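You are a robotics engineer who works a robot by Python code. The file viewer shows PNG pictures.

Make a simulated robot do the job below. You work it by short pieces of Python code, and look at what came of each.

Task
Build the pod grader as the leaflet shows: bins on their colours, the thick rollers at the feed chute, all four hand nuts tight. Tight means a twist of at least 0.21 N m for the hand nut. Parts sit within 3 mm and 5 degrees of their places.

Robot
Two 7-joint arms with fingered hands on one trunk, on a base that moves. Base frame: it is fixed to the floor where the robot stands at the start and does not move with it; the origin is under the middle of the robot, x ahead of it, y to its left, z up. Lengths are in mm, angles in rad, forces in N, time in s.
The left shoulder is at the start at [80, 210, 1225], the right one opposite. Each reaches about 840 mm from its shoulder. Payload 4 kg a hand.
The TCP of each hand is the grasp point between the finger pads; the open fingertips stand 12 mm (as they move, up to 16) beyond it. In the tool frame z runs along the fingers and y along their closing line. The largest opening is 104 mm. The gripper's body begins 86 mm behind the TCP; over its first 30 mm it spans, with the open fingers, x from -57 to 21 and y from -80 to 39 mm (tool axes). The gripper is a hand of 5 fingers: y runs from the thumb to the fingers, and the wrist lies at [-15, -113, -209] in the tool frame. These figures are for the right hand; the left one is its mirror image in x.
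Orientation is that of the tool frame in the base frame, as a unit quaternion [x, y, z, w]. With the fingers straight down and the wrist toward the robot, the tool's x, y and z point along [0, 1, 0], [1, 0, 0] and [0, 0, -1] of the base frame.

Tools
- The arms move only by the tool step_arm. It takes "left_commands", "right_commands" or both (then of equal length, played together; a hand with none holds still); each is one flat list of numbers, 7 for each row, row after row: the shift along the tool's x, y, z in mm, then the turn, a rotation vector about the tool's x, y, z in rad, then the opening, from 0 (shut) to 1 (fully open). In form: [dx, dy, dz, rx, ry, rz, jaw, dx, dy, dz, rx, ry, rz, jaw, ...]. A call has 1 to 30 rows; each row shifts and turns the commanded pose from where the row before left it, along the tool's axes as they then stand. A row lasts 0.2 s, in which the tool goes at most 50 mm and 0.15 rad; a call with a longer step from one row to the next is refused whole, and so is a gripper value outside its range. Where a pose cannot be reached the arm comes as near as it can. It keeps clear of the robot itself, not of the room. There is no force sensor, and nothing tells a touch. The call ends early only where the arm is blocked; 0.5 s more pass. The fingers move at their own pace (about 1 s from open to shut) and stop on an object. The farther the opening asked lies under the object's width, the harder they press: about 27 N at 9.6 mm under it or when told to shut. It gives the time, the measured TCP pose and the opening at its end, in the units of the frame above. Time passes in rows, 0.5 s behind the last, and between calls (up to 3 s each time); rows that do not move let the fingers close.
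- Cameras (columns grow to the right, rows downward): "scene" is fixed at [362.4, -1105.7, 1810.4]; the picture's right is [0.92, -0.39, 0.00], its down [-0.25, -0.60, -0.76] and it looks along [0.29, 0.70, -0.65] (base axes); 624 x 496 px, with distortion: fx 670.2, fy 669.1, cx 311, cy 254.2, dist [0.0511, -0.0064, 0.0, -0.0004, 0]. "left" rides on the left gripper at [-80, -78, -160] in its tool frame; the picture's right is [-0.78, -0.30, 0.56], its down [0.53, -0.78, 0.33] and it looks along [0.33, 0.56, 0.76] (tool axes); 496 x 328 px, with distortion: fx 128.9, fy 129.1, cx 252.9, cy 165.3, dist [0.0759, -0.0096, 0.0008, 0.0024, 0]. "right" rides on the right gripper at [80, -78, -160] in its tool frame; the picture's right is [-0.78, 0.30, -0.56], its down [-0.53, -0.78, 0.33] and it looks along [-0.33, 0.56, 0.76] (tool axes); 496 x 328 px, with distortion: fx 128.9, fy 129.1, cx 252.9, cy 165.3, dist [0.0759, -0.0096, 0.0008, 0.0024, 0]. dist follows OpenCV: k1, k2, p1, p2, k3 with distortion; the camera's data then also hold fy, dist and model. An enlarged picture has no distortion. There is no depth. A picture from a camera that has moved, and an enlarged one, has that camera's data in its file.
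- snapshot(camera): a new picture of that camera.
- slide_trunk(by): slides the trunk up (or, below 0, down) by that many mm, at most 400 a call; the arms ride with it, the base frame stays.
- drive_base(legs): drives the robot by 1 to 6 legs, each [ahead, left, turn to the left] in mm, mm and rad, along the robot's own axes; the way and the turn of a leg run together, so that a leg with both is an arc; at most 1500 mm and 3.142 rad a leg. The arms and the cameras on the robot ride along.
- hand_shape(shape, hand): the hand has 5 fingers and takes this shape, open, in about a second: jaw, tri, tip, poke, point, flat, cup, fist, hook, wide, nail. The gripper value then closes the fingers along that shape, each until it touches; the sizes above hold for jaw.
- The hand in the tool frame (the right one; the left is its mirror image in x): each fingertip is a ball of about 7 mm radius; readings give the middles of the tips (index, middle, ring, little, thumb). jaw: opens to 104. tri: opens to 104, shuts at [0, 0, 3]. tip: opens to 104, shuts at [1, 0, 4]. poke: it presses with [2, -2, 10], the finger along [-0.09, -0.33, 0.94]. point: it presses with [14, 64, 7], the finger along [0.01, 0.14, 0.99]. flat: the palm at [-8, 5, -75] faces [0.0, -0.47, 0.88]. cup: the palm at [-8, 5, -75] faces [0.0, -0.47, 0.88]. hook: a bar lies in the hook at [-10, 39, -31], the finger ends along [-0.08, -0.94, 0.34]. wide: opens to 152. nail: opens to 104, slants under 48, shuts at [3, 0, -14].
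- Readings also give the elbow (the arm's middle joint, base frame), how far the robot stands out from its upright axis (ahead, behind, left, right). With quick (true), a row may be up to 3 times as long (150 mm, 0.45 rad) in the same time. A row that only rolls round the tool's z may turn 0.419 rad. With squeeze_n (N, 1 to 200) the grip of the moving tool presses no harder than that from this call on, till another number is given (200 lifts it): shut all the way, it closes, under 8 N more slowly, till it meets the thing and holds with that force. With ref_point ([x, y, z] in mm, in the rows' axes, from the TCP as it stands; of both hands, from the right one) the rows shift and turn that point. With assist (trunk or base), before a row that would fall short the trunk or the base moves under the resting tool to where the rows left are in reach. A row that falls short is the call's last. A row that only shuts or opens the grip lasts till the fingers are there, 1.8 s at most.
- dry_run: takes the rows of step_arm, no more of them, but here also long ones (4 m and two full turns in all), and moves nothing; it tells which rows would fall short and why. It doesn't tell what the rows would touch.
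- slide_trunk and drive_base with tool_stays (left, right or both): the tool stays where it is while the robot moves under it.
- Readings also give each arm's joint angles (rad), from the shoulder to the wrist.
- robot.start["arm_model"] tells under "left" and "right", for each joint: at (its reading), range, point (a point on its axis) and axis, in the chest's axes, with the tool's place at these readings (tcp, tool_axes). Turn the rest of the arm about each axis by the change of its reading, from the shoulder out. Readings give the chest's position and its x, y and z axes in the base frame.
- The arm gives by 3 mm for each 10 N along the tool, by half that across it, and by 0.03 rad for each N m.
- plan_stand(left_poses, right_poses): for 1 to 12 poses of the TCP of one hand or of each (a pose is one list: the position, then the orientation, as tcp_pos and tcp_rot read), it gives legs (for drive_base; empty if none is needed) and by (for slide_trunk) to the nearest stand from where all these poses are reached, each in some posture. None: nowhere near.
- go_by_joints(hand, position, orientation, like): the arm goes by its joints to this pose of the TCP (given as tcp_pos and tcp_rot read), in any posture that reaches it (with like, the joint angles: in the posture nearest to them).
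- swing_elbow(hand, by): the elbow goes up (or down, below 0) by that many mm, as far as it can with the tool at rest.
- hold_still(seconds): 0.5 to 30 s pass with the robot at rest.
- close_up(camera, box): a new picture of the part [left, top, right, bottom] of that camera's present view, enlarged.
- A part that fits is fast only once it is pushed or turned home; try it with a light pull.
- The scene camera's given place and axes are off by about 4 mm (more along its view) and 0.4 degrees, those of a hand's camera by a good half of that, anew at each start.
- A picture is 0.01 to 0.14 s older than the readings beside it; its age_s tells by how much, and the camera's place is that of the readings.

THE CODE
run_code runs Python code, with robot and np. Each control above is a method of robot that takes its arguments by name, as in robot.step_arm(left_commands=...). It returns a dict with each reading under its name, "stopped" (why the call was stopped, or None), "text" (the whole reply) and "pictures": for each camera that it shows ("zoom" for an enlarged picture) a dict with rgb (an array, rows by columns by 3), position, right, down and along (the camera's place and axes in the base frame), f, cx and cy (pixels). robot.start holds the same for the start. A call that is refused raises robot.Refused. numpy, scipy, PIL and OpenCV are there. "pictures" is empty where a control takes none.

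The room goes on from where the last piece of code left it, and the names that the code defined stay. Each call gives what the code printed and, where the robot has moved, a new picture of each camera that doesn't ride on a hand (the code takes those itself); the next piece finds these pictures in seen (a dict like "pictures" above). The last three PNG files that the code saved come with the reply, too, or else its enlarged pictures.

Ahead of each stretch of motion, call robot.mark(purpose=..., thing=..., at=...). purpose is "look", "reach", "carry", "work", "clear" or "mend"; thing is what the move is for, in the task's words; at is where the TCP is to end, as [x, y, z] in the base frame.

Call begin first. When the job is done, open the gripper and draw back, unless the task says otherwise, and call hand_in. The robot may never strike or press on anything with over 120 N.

Request:
begin()

```text
The code runs in /workdir/runs/start0.
time: 0.0
left_tcp_pos: [547.3, 149.4, 1158.5]
left_tcp_rot: [0.707, 0.707, 0.0, 0.0]
left_finger_gap: 103.5
left_shape: jaw
left_fingertips: [[-5.5, 58.4, 3.0], [11.3, 59.4, 4.2], [28.2, 60.7, -0.2], [42.7, 57.0, -18.9], [-0.3, -58.9, 1.8]]
left_joint angles: [-0.483, 1.223, 0.463, 1.632, -0.593, -2.016, -0.316]
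left_elbow: [318.9, 74.6, 1109.1]
right_tcp_pos: [457.9, -388.3, 1108.5]
right_tcp_rot: [0.707, 0.707, 0.001, -0.001]
right_finger_gap: 103.7
right_shape: jaw
right_fingertips: [[5.7, 57.9, 3.2], [-10.8, 59.0, 4.4], [-28.8, 59.7, 0.3], [-43.3, 57.1, -18.7], [-0.4, -58.7, 2.4]]
right_joint angles: [0.948, 0.995, -0.387, 1.82, 0.78, -2.014, -0.016]
right_elbow: [214.6, -411.6, 1047.9]
trunk travel left (down, up): [-600.0, 240.0]
robot x, y, heading: [1.0, -1.1, -0.001]
stands out: [624.0, 270.0, 296.0, 481.0]
chest position: [3.6, -1.2, 1225.0]
chest axes: [[1.0, 0.0, -0.0027], [0.0, 1.0, 0.0012], [0.0027, -0.0012, 1.0]]
at 0 s; pictures: scene
```

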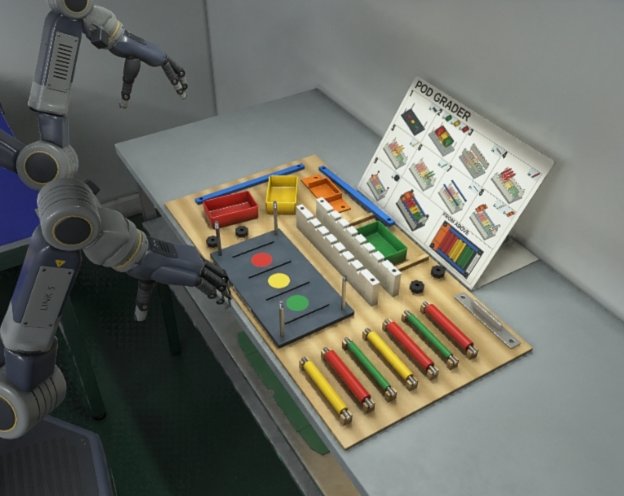

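```python
import numpy as np, cv2
from PIL import Image
print(robot.start.keys())
print(robot.start['arm_model'])
for k,v in robot.start['pictures'].items():
    print(k,{a:b for a,b in v.items() if a!='rgb'})
r=robot.close_up(camera='scene',box=[350,70,560,295])
print(r['text'])
z=r['pictures']['zoom']; print({a:b for a,b in z.items() if a!='rgb'}, z['rgb'].shape)
Image.fromarray(z['rgb']).save('a.png')
```

```text
dict_keys(['stopped', 'text', 'time', 'left_tcp_pos', 'left_tcp_rot', 'left_finger_gap', 'left_shape', 'left_fingertips', 'left_joint angles', 'left_elbow', 'right_tcp_pos', 'right_tcp_rot', 'right_finger_gap', 'right_shape', 'right_fingertips', 'right_joint angles', 'right_elbow', 'trunk travel left (down, up)', 'robot x, y, heading', 'stands out', 'chest position', 'chest axes', 'pictures', 'arm_model'])
{'left': {'at': [-0.48311, 1.22382, 0.46304, 1.63188, -0.59289, -2.01551, -0.31573], 'range': [[-1.8675, 1.8675], [-1.15192, 2.16421], [-2.56563, 2.56563], [0.03491, 2.56563], [-2.86234, 2.86234], [-2.00713, 2.00713], [-3.00197, 3.00197]], 'point': [[76.5, 211.5, 70.1], [76.7, 211.4, 0.1], [151.7, 172.1, -30.3], [317.3, 75.2, -118.0], [340.7, 110.6, -29.6], [426.9, 168.0, 146.1], [469.3, 167.9, 90.4]], 'axis': [[-0.0027, 0.0012, 1.0], [-0.4645, -0.8856, -0.0002], [-0.8337, 0.4372, 0.3373], [-0.2822, -0.8624, 0.4202], [-0.4229, -0.2814, -0.8614], [0.2471, -0.9503, 0.1891], [-0.6051, 0.0011, 0.7961]], 'slides': [False, False, False, False, False, False, False], 'tcp': [541.3, 152.7, -62.6], 'tool_axes': [[0.0, 1.0, -0.0013], [1.0, 0.0, 0.0041], [0.0041, -0.0013, -1.0]]}, 'right': {'at': [0.94859, 0.99554, -0.38729, 1.8202, 0.77929, -2.01446, -0.01588], 'range': [[-1.8675, 1.8675], [-1.15192, 2.16421], [-2.56563, 2.56563], [0.03491, 2.56563], [-2.86234, 2.86234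], [-2.00713, 2.00713], [-3.00197, 3.00197]], 'point': [[76.5, -208.5, 70.6], [76.7, -208.6, 0.6], [120.8, -270.0, -48.2], [211.9, -409.5, -177.6], [243.4, -396.7, -85.7], [337.0, -399.6, 95.6], [379.4, -399.6, 39.9]], 'axis': [[0.0027, -0.0012, -1.0], [-0.8126, -0.5829, -0.0015], [0.4905, -0.6824, -0.542], [-0.6335, -0.7063, 0.3159], [0.4588, -0.0141, 0.8884], [-0.0128, -0.9999, -0.0093], [0.6055, -0.0004, -0.7959]], 'slides': [False, False, False, False, False, False, False], 'tcp': [451.5, -384.7, -113.1], 'tool_axes': [[0.0003, 1.0, -0.0003], [1.0, -0.0003, 0.0046], [0.0046, -0.0003, -1.0]]}}
scene {'position': array([  362.4, -1105.7,  1810.4]), 'right': array([ 0.9227, -0.3855,  0.    ]), 'down': array([-0.2522, -0.6036, -0.7564]), 'along': array([ 0.2916,  0.6979, -0.6542]), 'f': 670.2, 'cx': 311.0, 'cy': 254.2, 'fy': 669.1, 'dist': array([ 0.0511, -0.0064,  0.    , -0.0004,  0.    ]), 'model': 'radial', 'age_s': 0.101}
right {'position': array([ 379.6, -308.3, 1267.8]), 'right': array([ 0.2959, -0.7785,  0.5535]), 'down': array([-0.7775, -0.5329, -0.3339]), 'along': array([ 0.5549, -0.3314, -0.763 ]), 'f': 128.9, 'cx': 252.9, 'cy': 165.3, 'fy': 129.1, 'dist': array([ 0.0759, -0.0096,  0.0008,  0.0024,  0.    ]), 'model': 'radial', 'age_s': 0.095}
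left {'position': array([ 470.3,   68.9, 1319.4]), 'right': array([-0.2964, -0.7755, -0.5576]), 'down': array([-0.7783,  0.5345, -0.3297]), 'along': array([ 0.5536,  0.3362, -0.7619]), 'f': 128.9, 'cx': 252.9, 'cy': 165.3, 'fy': 129.1, 'dist': array([ 0.0759, -0.0096,  0.0008,  0.0024,  0.    ]), 'model': 'radial', 'age_s': 0.129}
2.21 times; it has an f, cx and cy of its own
{'position': array([  362.4, -1105.7,  1810.4]), 'right': array([ 0.9227, -0.3855,  0.    ]), 'down': array([-0.2522, -0.6036, -0.7564]), 'along': array([ 0.2916,  0.6979, -0.6542]), 'f': 1482.2, 'cx': -4.6, 'cy': 406.3, 'age_s': 0.101} (497, 624, 3)
at 0 s; pictures: a.png
```

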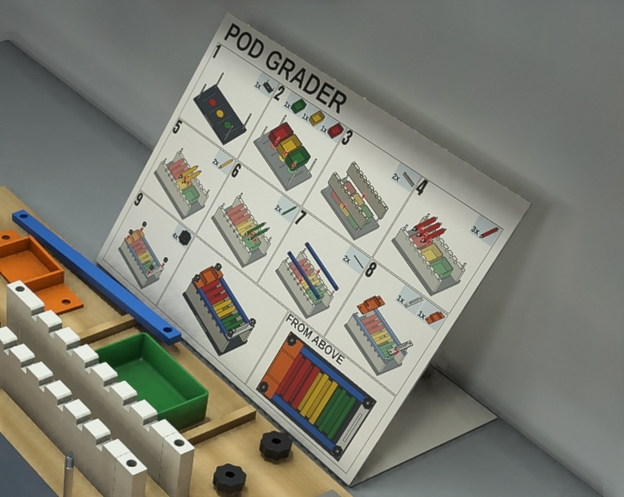

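```python
def zoom(box,cam='scene'):
    r=robot.close_up(camera=cam,box=[float(b) for b in box]); return r['pictures']['zoom']
def ray(p,u,v):
    fx=p['f']; fy=p.get('fy',fx)
    if 'dist' in p:
        K=np.array([[fx,0,p['cx']],[0,fy,p['cy']],[0,0,1]])
        x,y=cv2.undistortPointsIter(np.array([[[u,v]]],float),K,np.array(p['dist']),None,None,(3,100,1e-10))[0,0]
    else: x,y=(u-p['cx'])/fx,(v-p['cy'])/fy
    d=x*np.array(p['right'])+y*np.array(p['down'])+np.array(p['along'])
    return np.array(p['position'],float),d/np.linalg.norm(d)
def hit(p,u,v,z):
    o,d=ray(p,u,v); return o+d*(z-o[2])/d[2]
def proj(p,X):
    X=np.atleast_2d(np.array(X,float))-np.array(p['position'])
    c=np.stack([X@p['right'],X@p['down'],X@p['along']],1)
    x=c[:,0]/c[:,2]; y=c[:,1]/c[:,2]
    if 'dist' in p:
        k1,k2,p1,p2,k3=p['dist']; r2=x*x+y*y
        f=1+k1*r2+k2*r2*r2+k3*r2**3
        x,y=x*f+2*p1*x*y+p2*(r2+2*x*x), y*f+p1*(r2+2*y*y)+2*p2*x*y
    return np.stack([p['f']*x+p['cx'],p.get('fy',p['f'])*y+p['cy']],1)
def mosaic(box,scale=6,cam='scene'):
    # undistorted high-res composite
    l,t,r_,b=box
    base=robot.start['pictures']['scene']
    F=base['f']*scale
    W=int((r_-l)*scale);H=int((b-t)*scale)
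    out=np.zeros((H,W,3),np.float32); wt=np.zeros((H,W),np.float32)
    cx=(base['cx']-l)*scale; cy=(base['cy']-t)*scale
    for y in np.arange(t-3,b,74):
        for x in np.arange(l-3,r_,94):
            x0=min(max(x,0),624-104);y0=min(max(y,0),496-82.6)
            z=zoom([x0,y0,x0+104,y0+82.6])
            s=F/z['f']
            M=np.array([[s,0,cx-s*z['cx']],[0,s,cy-s*z['cy']]])
            out+=cv2.warpAffine(z['rgb'].astype(np.float32),M,(W,H),flags=cv2.INTER_LINEAR)
            wt+=cv2.warpAffine(np.ones(z['rgb'].shape[:2],np.float32),M,(W,H),flags=cv2.INTER_LINEAR)
    out=(out/np.maximum(wt,1e-3)[...,None]).clip(0,255).astype(np.uint8)
    return dict(rgb=out,position=z['position'],right=z['right'],down=z['down'],along=z['along'],f=F,cx=cx,cy=cy)
ML=mosaic([350,70,560,295])
Image.fromarray(ML['rgb']).save('a.png')
MS=mosaic([155,145,545,455])
Image.fromarray(MS['rgb']).save('b.png')
```

```text
at 0 s; pictures: a.png
```

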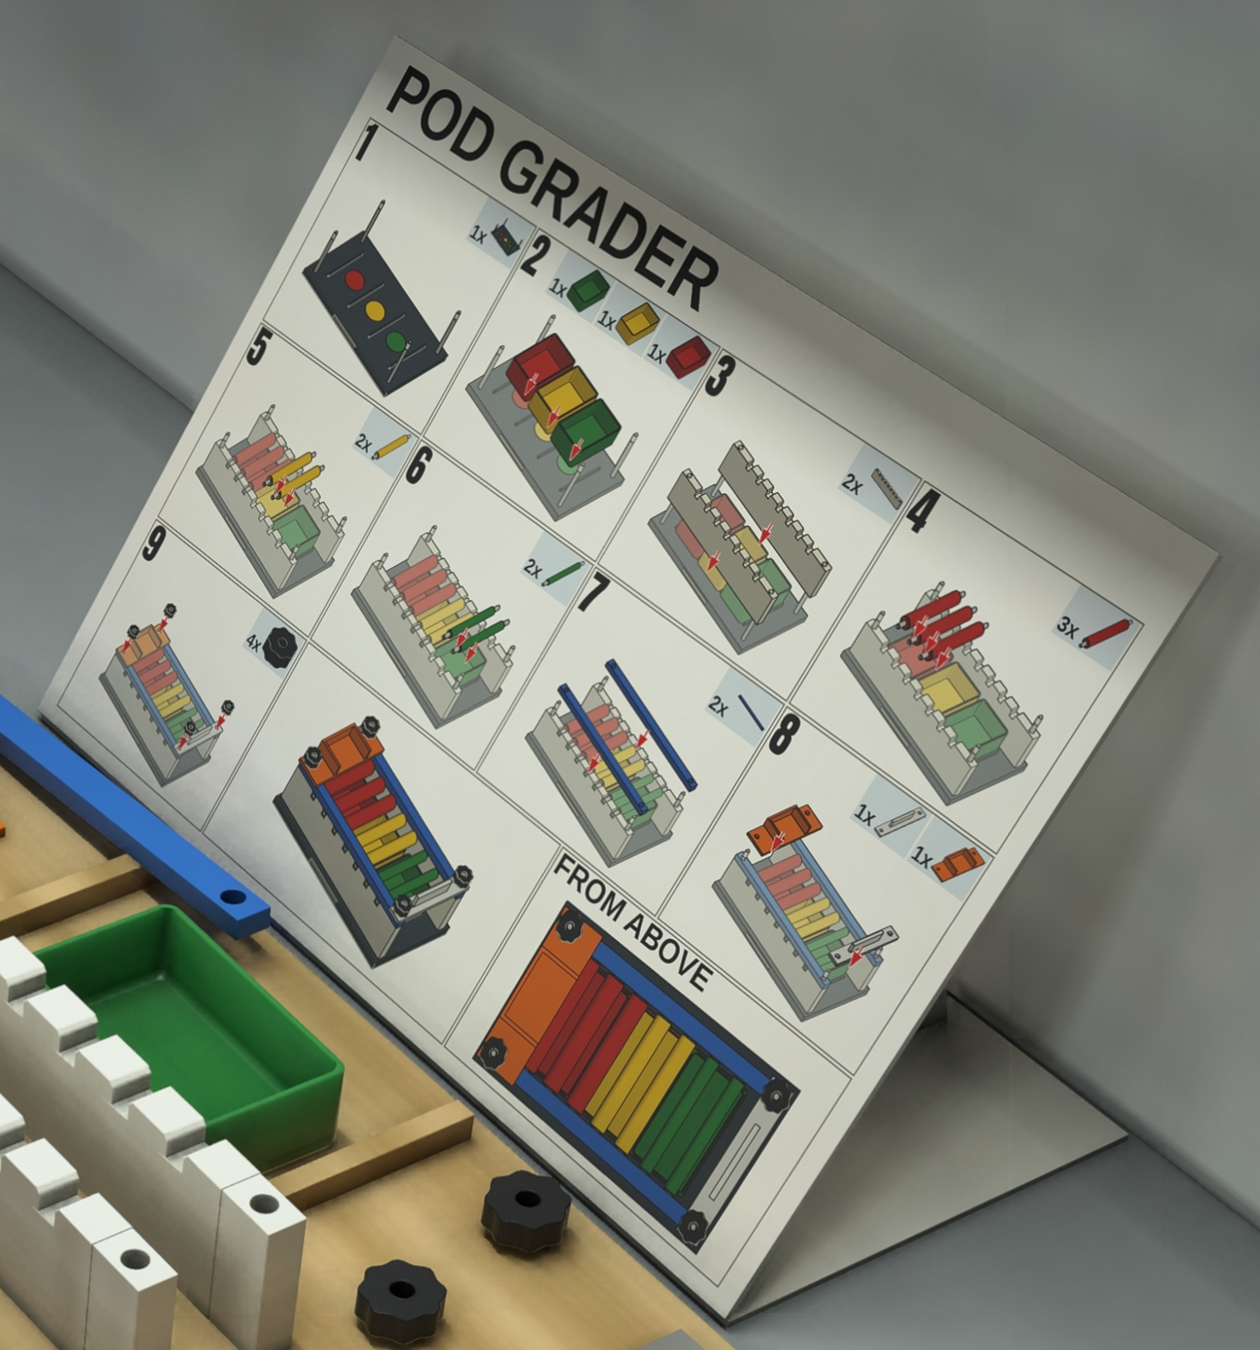

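View /workdir/runs/start0/b.png

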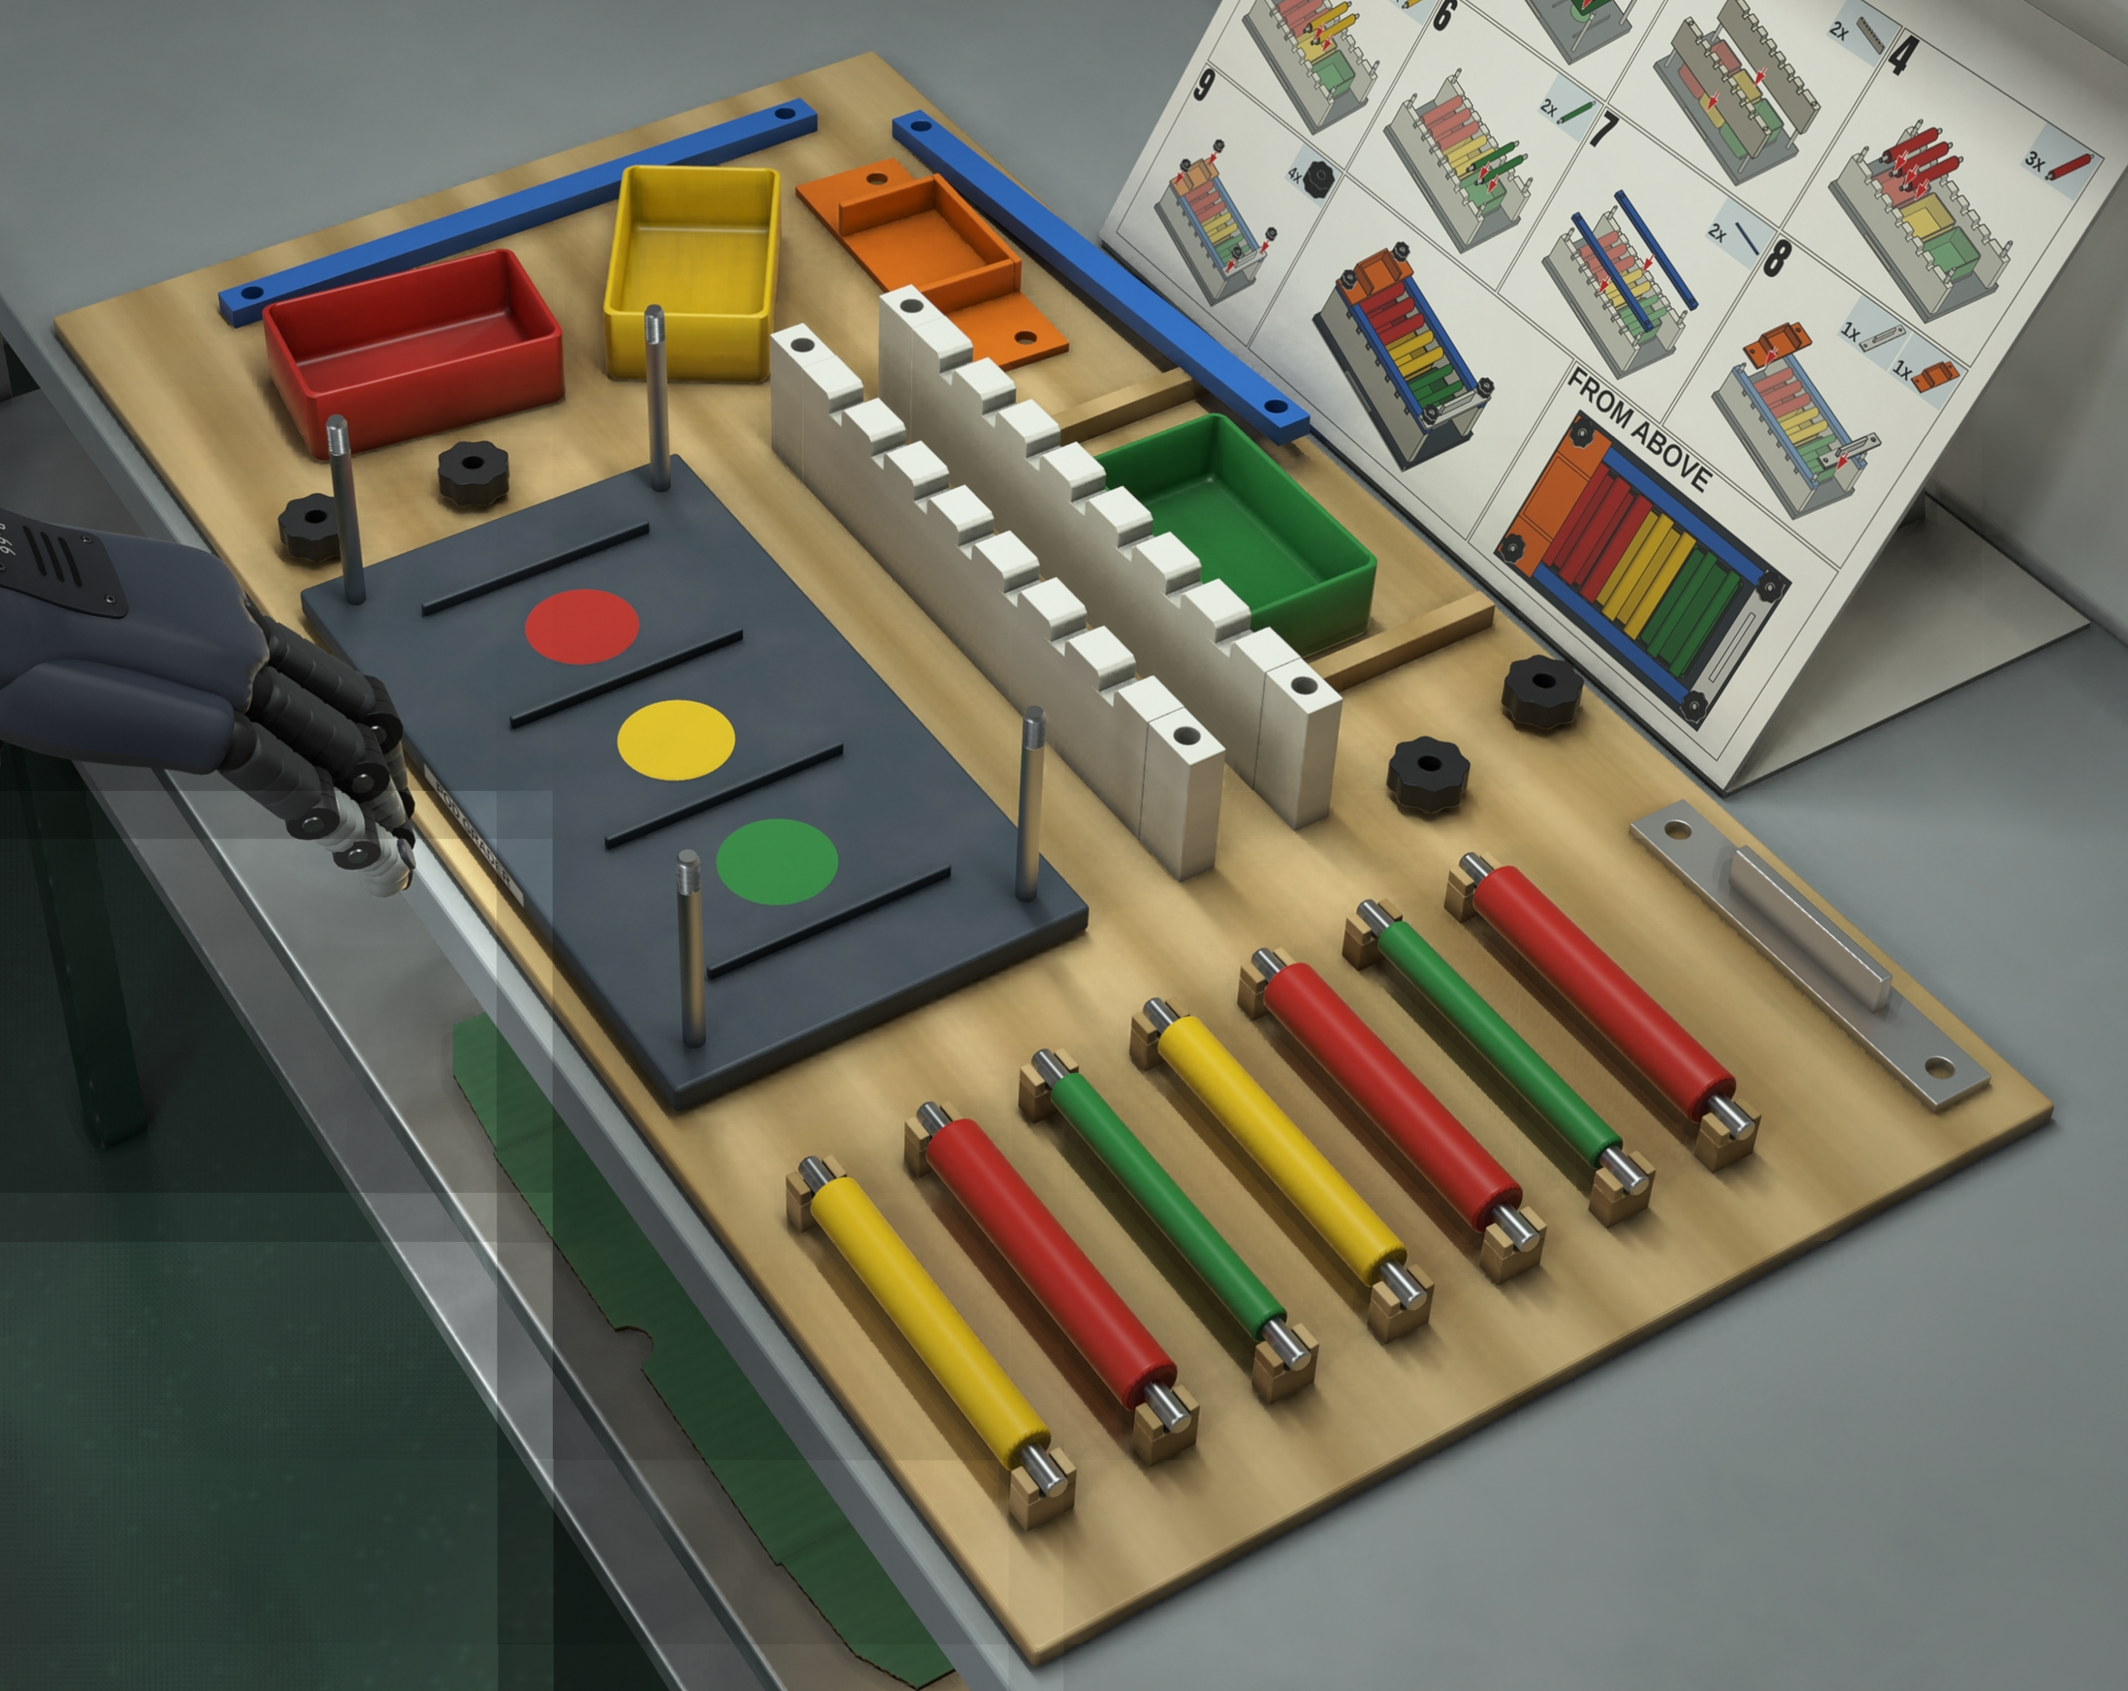

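```python
src=np.float32([[397,35],[1222,555],[727,1322],[38,715]])
dst=np.float32([[0,0],[2000,0],[2000,1500],[0,1500]])
H=cv2.getPerspectiveTransform(src,dst)
Image.fromarray(cv2.warpPerspective(ML['rgb'],H,(2000,1500),flags=cv2.INTER_CUBIC)).save('a.png')
L=robot.snapshot(camera='left')['pictures']['left'];R=robot.snapshot(camera='right')['pictures']['right']
Image.fromarray(cv2.resize(np.vstack([L['rgb'],R['rgb']]),None,fx=2,fy=2,interpolation=cv2.INTER_CUBIC)).save('b.png')
```

```text
at 0 s; pictures: a.png, b.png
```

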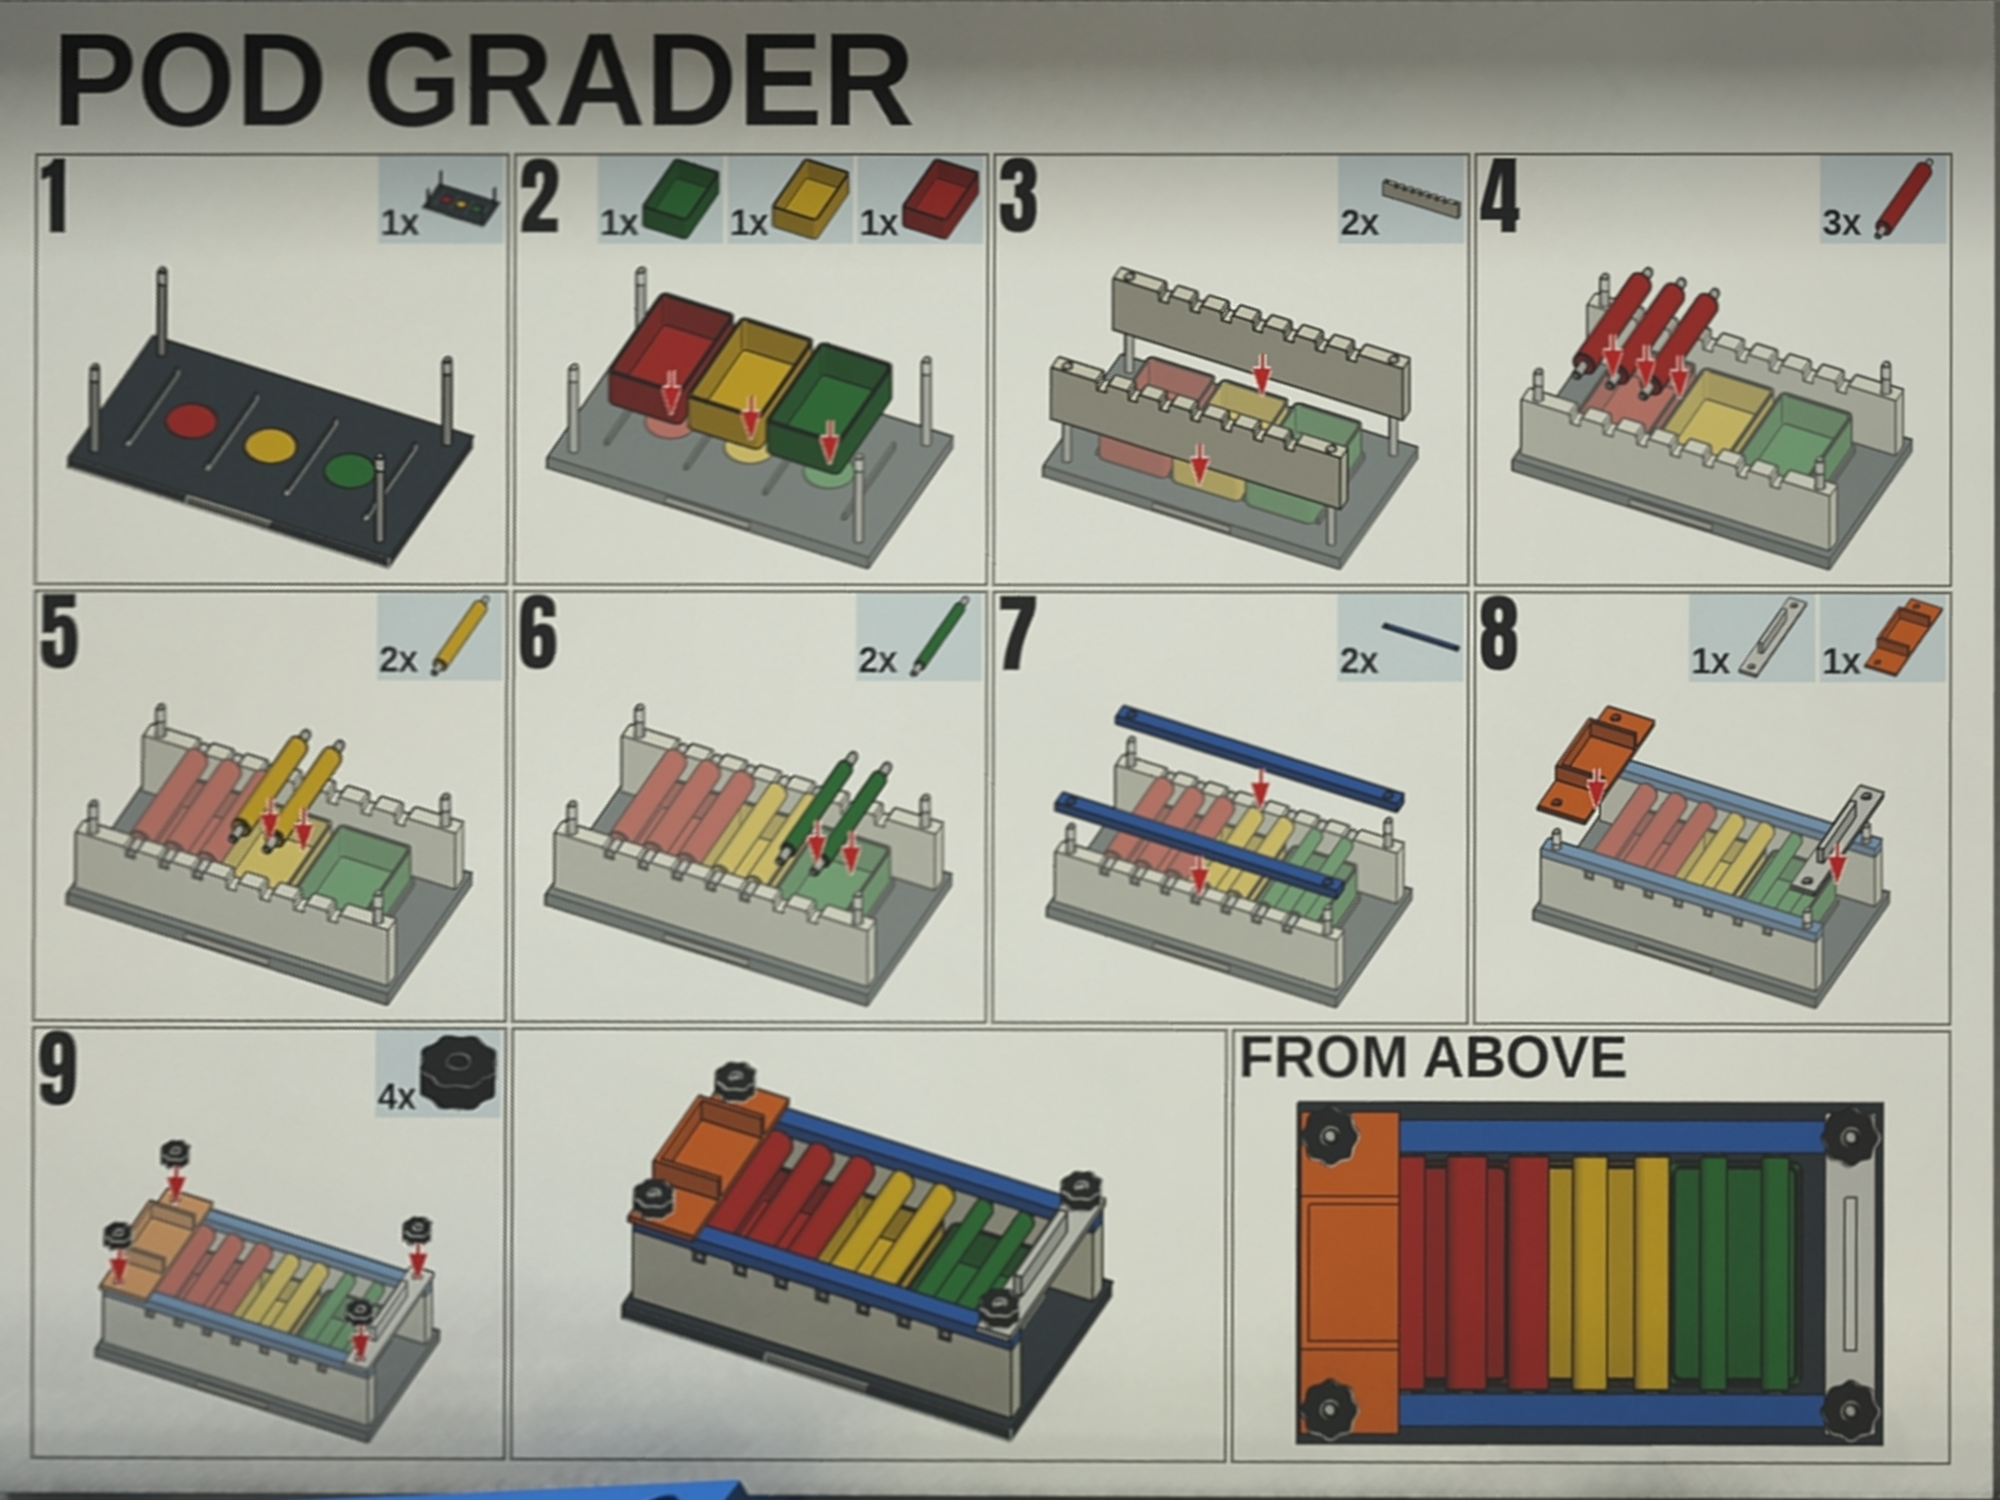

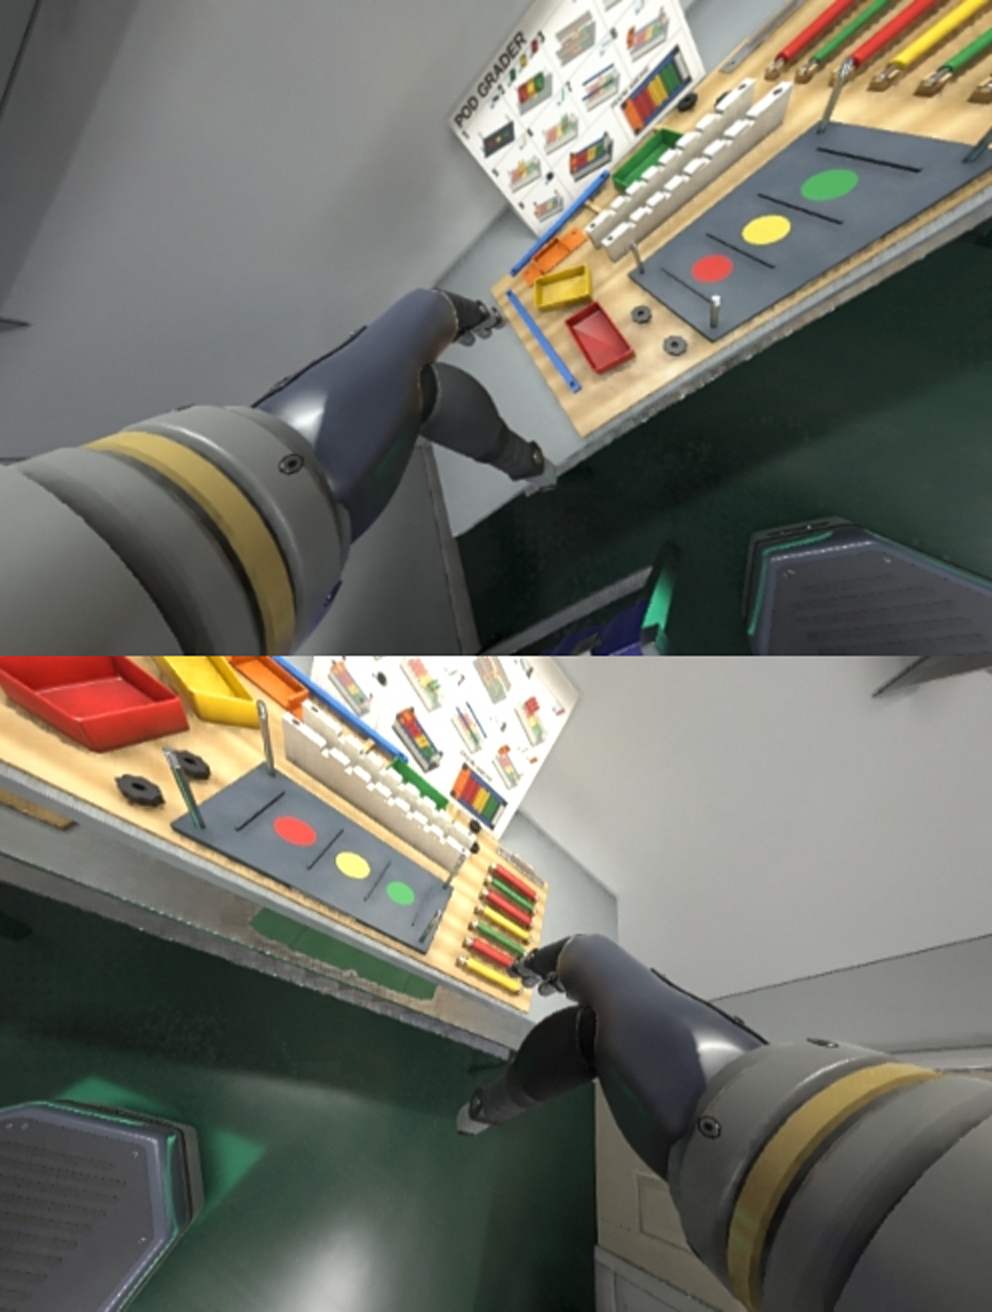

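```python
import time
SZ={'scene':(624,496),'left':(496,328),'right':(496,328)}
def snap(cam): return robot.snapshot(camera=cam)['pictures'][cam]
def tiles(cam,pts,mag=6,base=None):
    base=base or snap(cam)
    uv=proj(base,pts); W,Hh=SZ[cam]
    l,t=np.maximum(uv.min(0)-2,0); r_,b=np.minimum(uv.max(0)+2,[W,Hh])
    w,h=W/mag,Hh/mag
    nx=max(1,int(np.ceil((r_-l-w)/(w*.88)))+1); ny=max(1,int(np.ceil((b-t-h)/(h*.88)))+1)
    xs=np.linspace(l,r_-w,nx) if nx>1 else [(l+r_-w)/2]; ys=np.linspace(t,b-h,ny) if ny>1 else [(t+b-h)/2]
    T=[]
    for y in ys:
        for x in xs:
            x=min(max(x,0),W-w);y=min(max(y,0),Hh-h)
            if len(uv)>20 and not ((uv[:,0]>x-4)&(uv[:,0]<x+w+4)&(uv[:,1]>y-4)&(uv[:,1]<y+h+4)).any(): continue
            T.append(zoom([x,y,x+w,y+h],cam))
    return T
def sample(T,P):
    sh=P.shape[:2]; P=P.reshape(-1,3)
    out=np.zeros(sh+(3,),np.float32); wt=np.zeros(sh,np.float32)
    for z in T:
        uv=proj(z,P).astype(np.float32).reshape(sh+(2,))
        h,w=z['rgb'].shape[:2]
        m=np.minimum(np.minimum(uv[...,0],w-1-uv[...,0]),np.minimum(uv[...,1],h-1-uv[...,1])).clip(0,30)
        m=m*(((P-z['position'])@z['along']).reshape(sh)>0)
        if m.max()<=0: continue
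        out+=cv2.remap(z['rgb'],uv[...,0],uv[...,1],cv2.INTER_CUBIC)*m[...,None]; wt+=m
    return (out/np.maximum(wt,1e-6)[...,None]).clip(0,255).astype(np.uint8)
def virt(T,target,f,W=900,Hh=700,up=(0,0,1)):
    o=np.array(T[0]['position'],float); a=np.array(target,float)-o; a/=np.linalg.norm(a)
    r=np.cross(a,up); r/=np.linalg.norm(r); d=np.cross(a,r)
    u,v=np.meshgrid(np.arange(W)-W/2,np.arange(Hh)-Hh/2)
    P=o+1000*(a+u[...,None]/f*r+v[...,None]/f*d)
    return dict(rgb=sample(T,P),position=o,right=r,down=d,along=a,f=f,cx=W/2,cy=Hh/2)
def tri(obs):
    A=np.zeros((3,3));b=np.zeros(3);rs=[]
    for p,u,v in obs:
        o,d=ray(p,u,v);M=np.eye(3)-np.outer(d,d);A+=M;b+=M@o;rs.append((o,M))
    X=np.linalg.solve(A,b)
    return X,[round(float(np.linalg.norm(M@(X-o))),1) for o,M in rs]
S0=robot.start['pictures']['scene']
np.set_printoptions(precision=1,suppress=True,linewidth=150)
for s,l,r in [((261,260),(356,134.5),(147.5,87)),((278,281),(383,114.5),(176,104.5)),((298,303),(414.5,92),(200,118.5))]:
    print(tri([(S0,*s),(L,*l),(R,*r)]))
t=time.time();z=zoom([300,80,300+82.6,80+54.6],'left');print(time.time()-t,z['rgb'].shape,z['f'],z['cx'],z['cy'],z['along'],L['along'])
```

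```text
(array([675.8, -83.2, 875.8]), [1.7, 3.7, 5.0])
(array([ 686.6, -157. ,  875. ]), [1.9, 1.9, 3.5])
(array([ 699.2, -231.1,  873.8]), [1.1, 3.2, 3.2])
0.7671301364898682 (324, 496, 3) 784.0 -258.6 499.4 [ 0.6  0.3 -0.8] [ 0.6  0.3 -0.8]
at 0 s; pictures: 042_zoom.png
```

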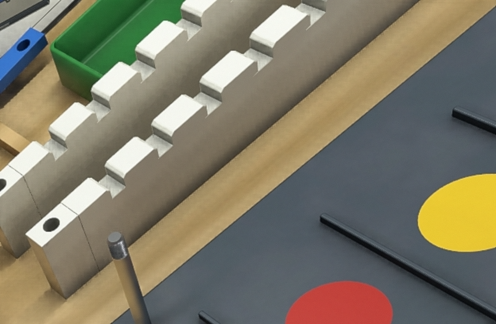

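```python
G=np.array([[x,y,z] for x in np.arange(540,1100,20) for y in np.arange(-560,200,20) for z in (860,960)])
TS0=tiles('scene',G); TL0=tiles('left',G); TR0=tiles('right',G)
print(len(TS0),len(TL0),len(TR0))
def ortho(T,z,x0,x1,y0,y1,s=2,grid=50):
    # image: up = +x, left = +y
    ys=np.arange(y1,y0,-1/s); xs=np.arange(x1,x0,-1/s)
    Y,X=np.meshgrid(ys,xs); P=np.stack([X,Y,np.full_like(X,z)],-1)
    im=sample(T,P).copy()
    if grid:
        for x in np.arange(np.ceil(x0/grid)*grid,x1,grid):
            for y in np.arange(np.ceil(y0/grid)*grid,y1,grid):
                cv2.drawMarker(im,(int(round((y1-y)*s)),int(round((x1-x)*s))),(255,0,255),cv2.MARKER_CROSS,7,1)
            cv2.putText(im,str(int(x)),(0,int((x1-x)*s)),0,.45,(255,255,255),1)
        for y in np.arange(np.ceil(y0/grid)*grid,y1,grid): cv2.putText(im,str(int(y)),(int((y1-y)*s)-12,12),0,.45,(255,255,255),1)
    return im
def save(im,n='a.png'): Image.fromarray(im).save(n)
save(ortho(TS0,875,520,1130,-600,250),'a.png');save(ortho(TL0,875,520,1130,-600,250),'b.png');save(ortho(TR0,875,520,1130,-600,250),'c.png')
```

```text
24 25 18
at 0 s; pictures: a.png, b.png, c.png
```

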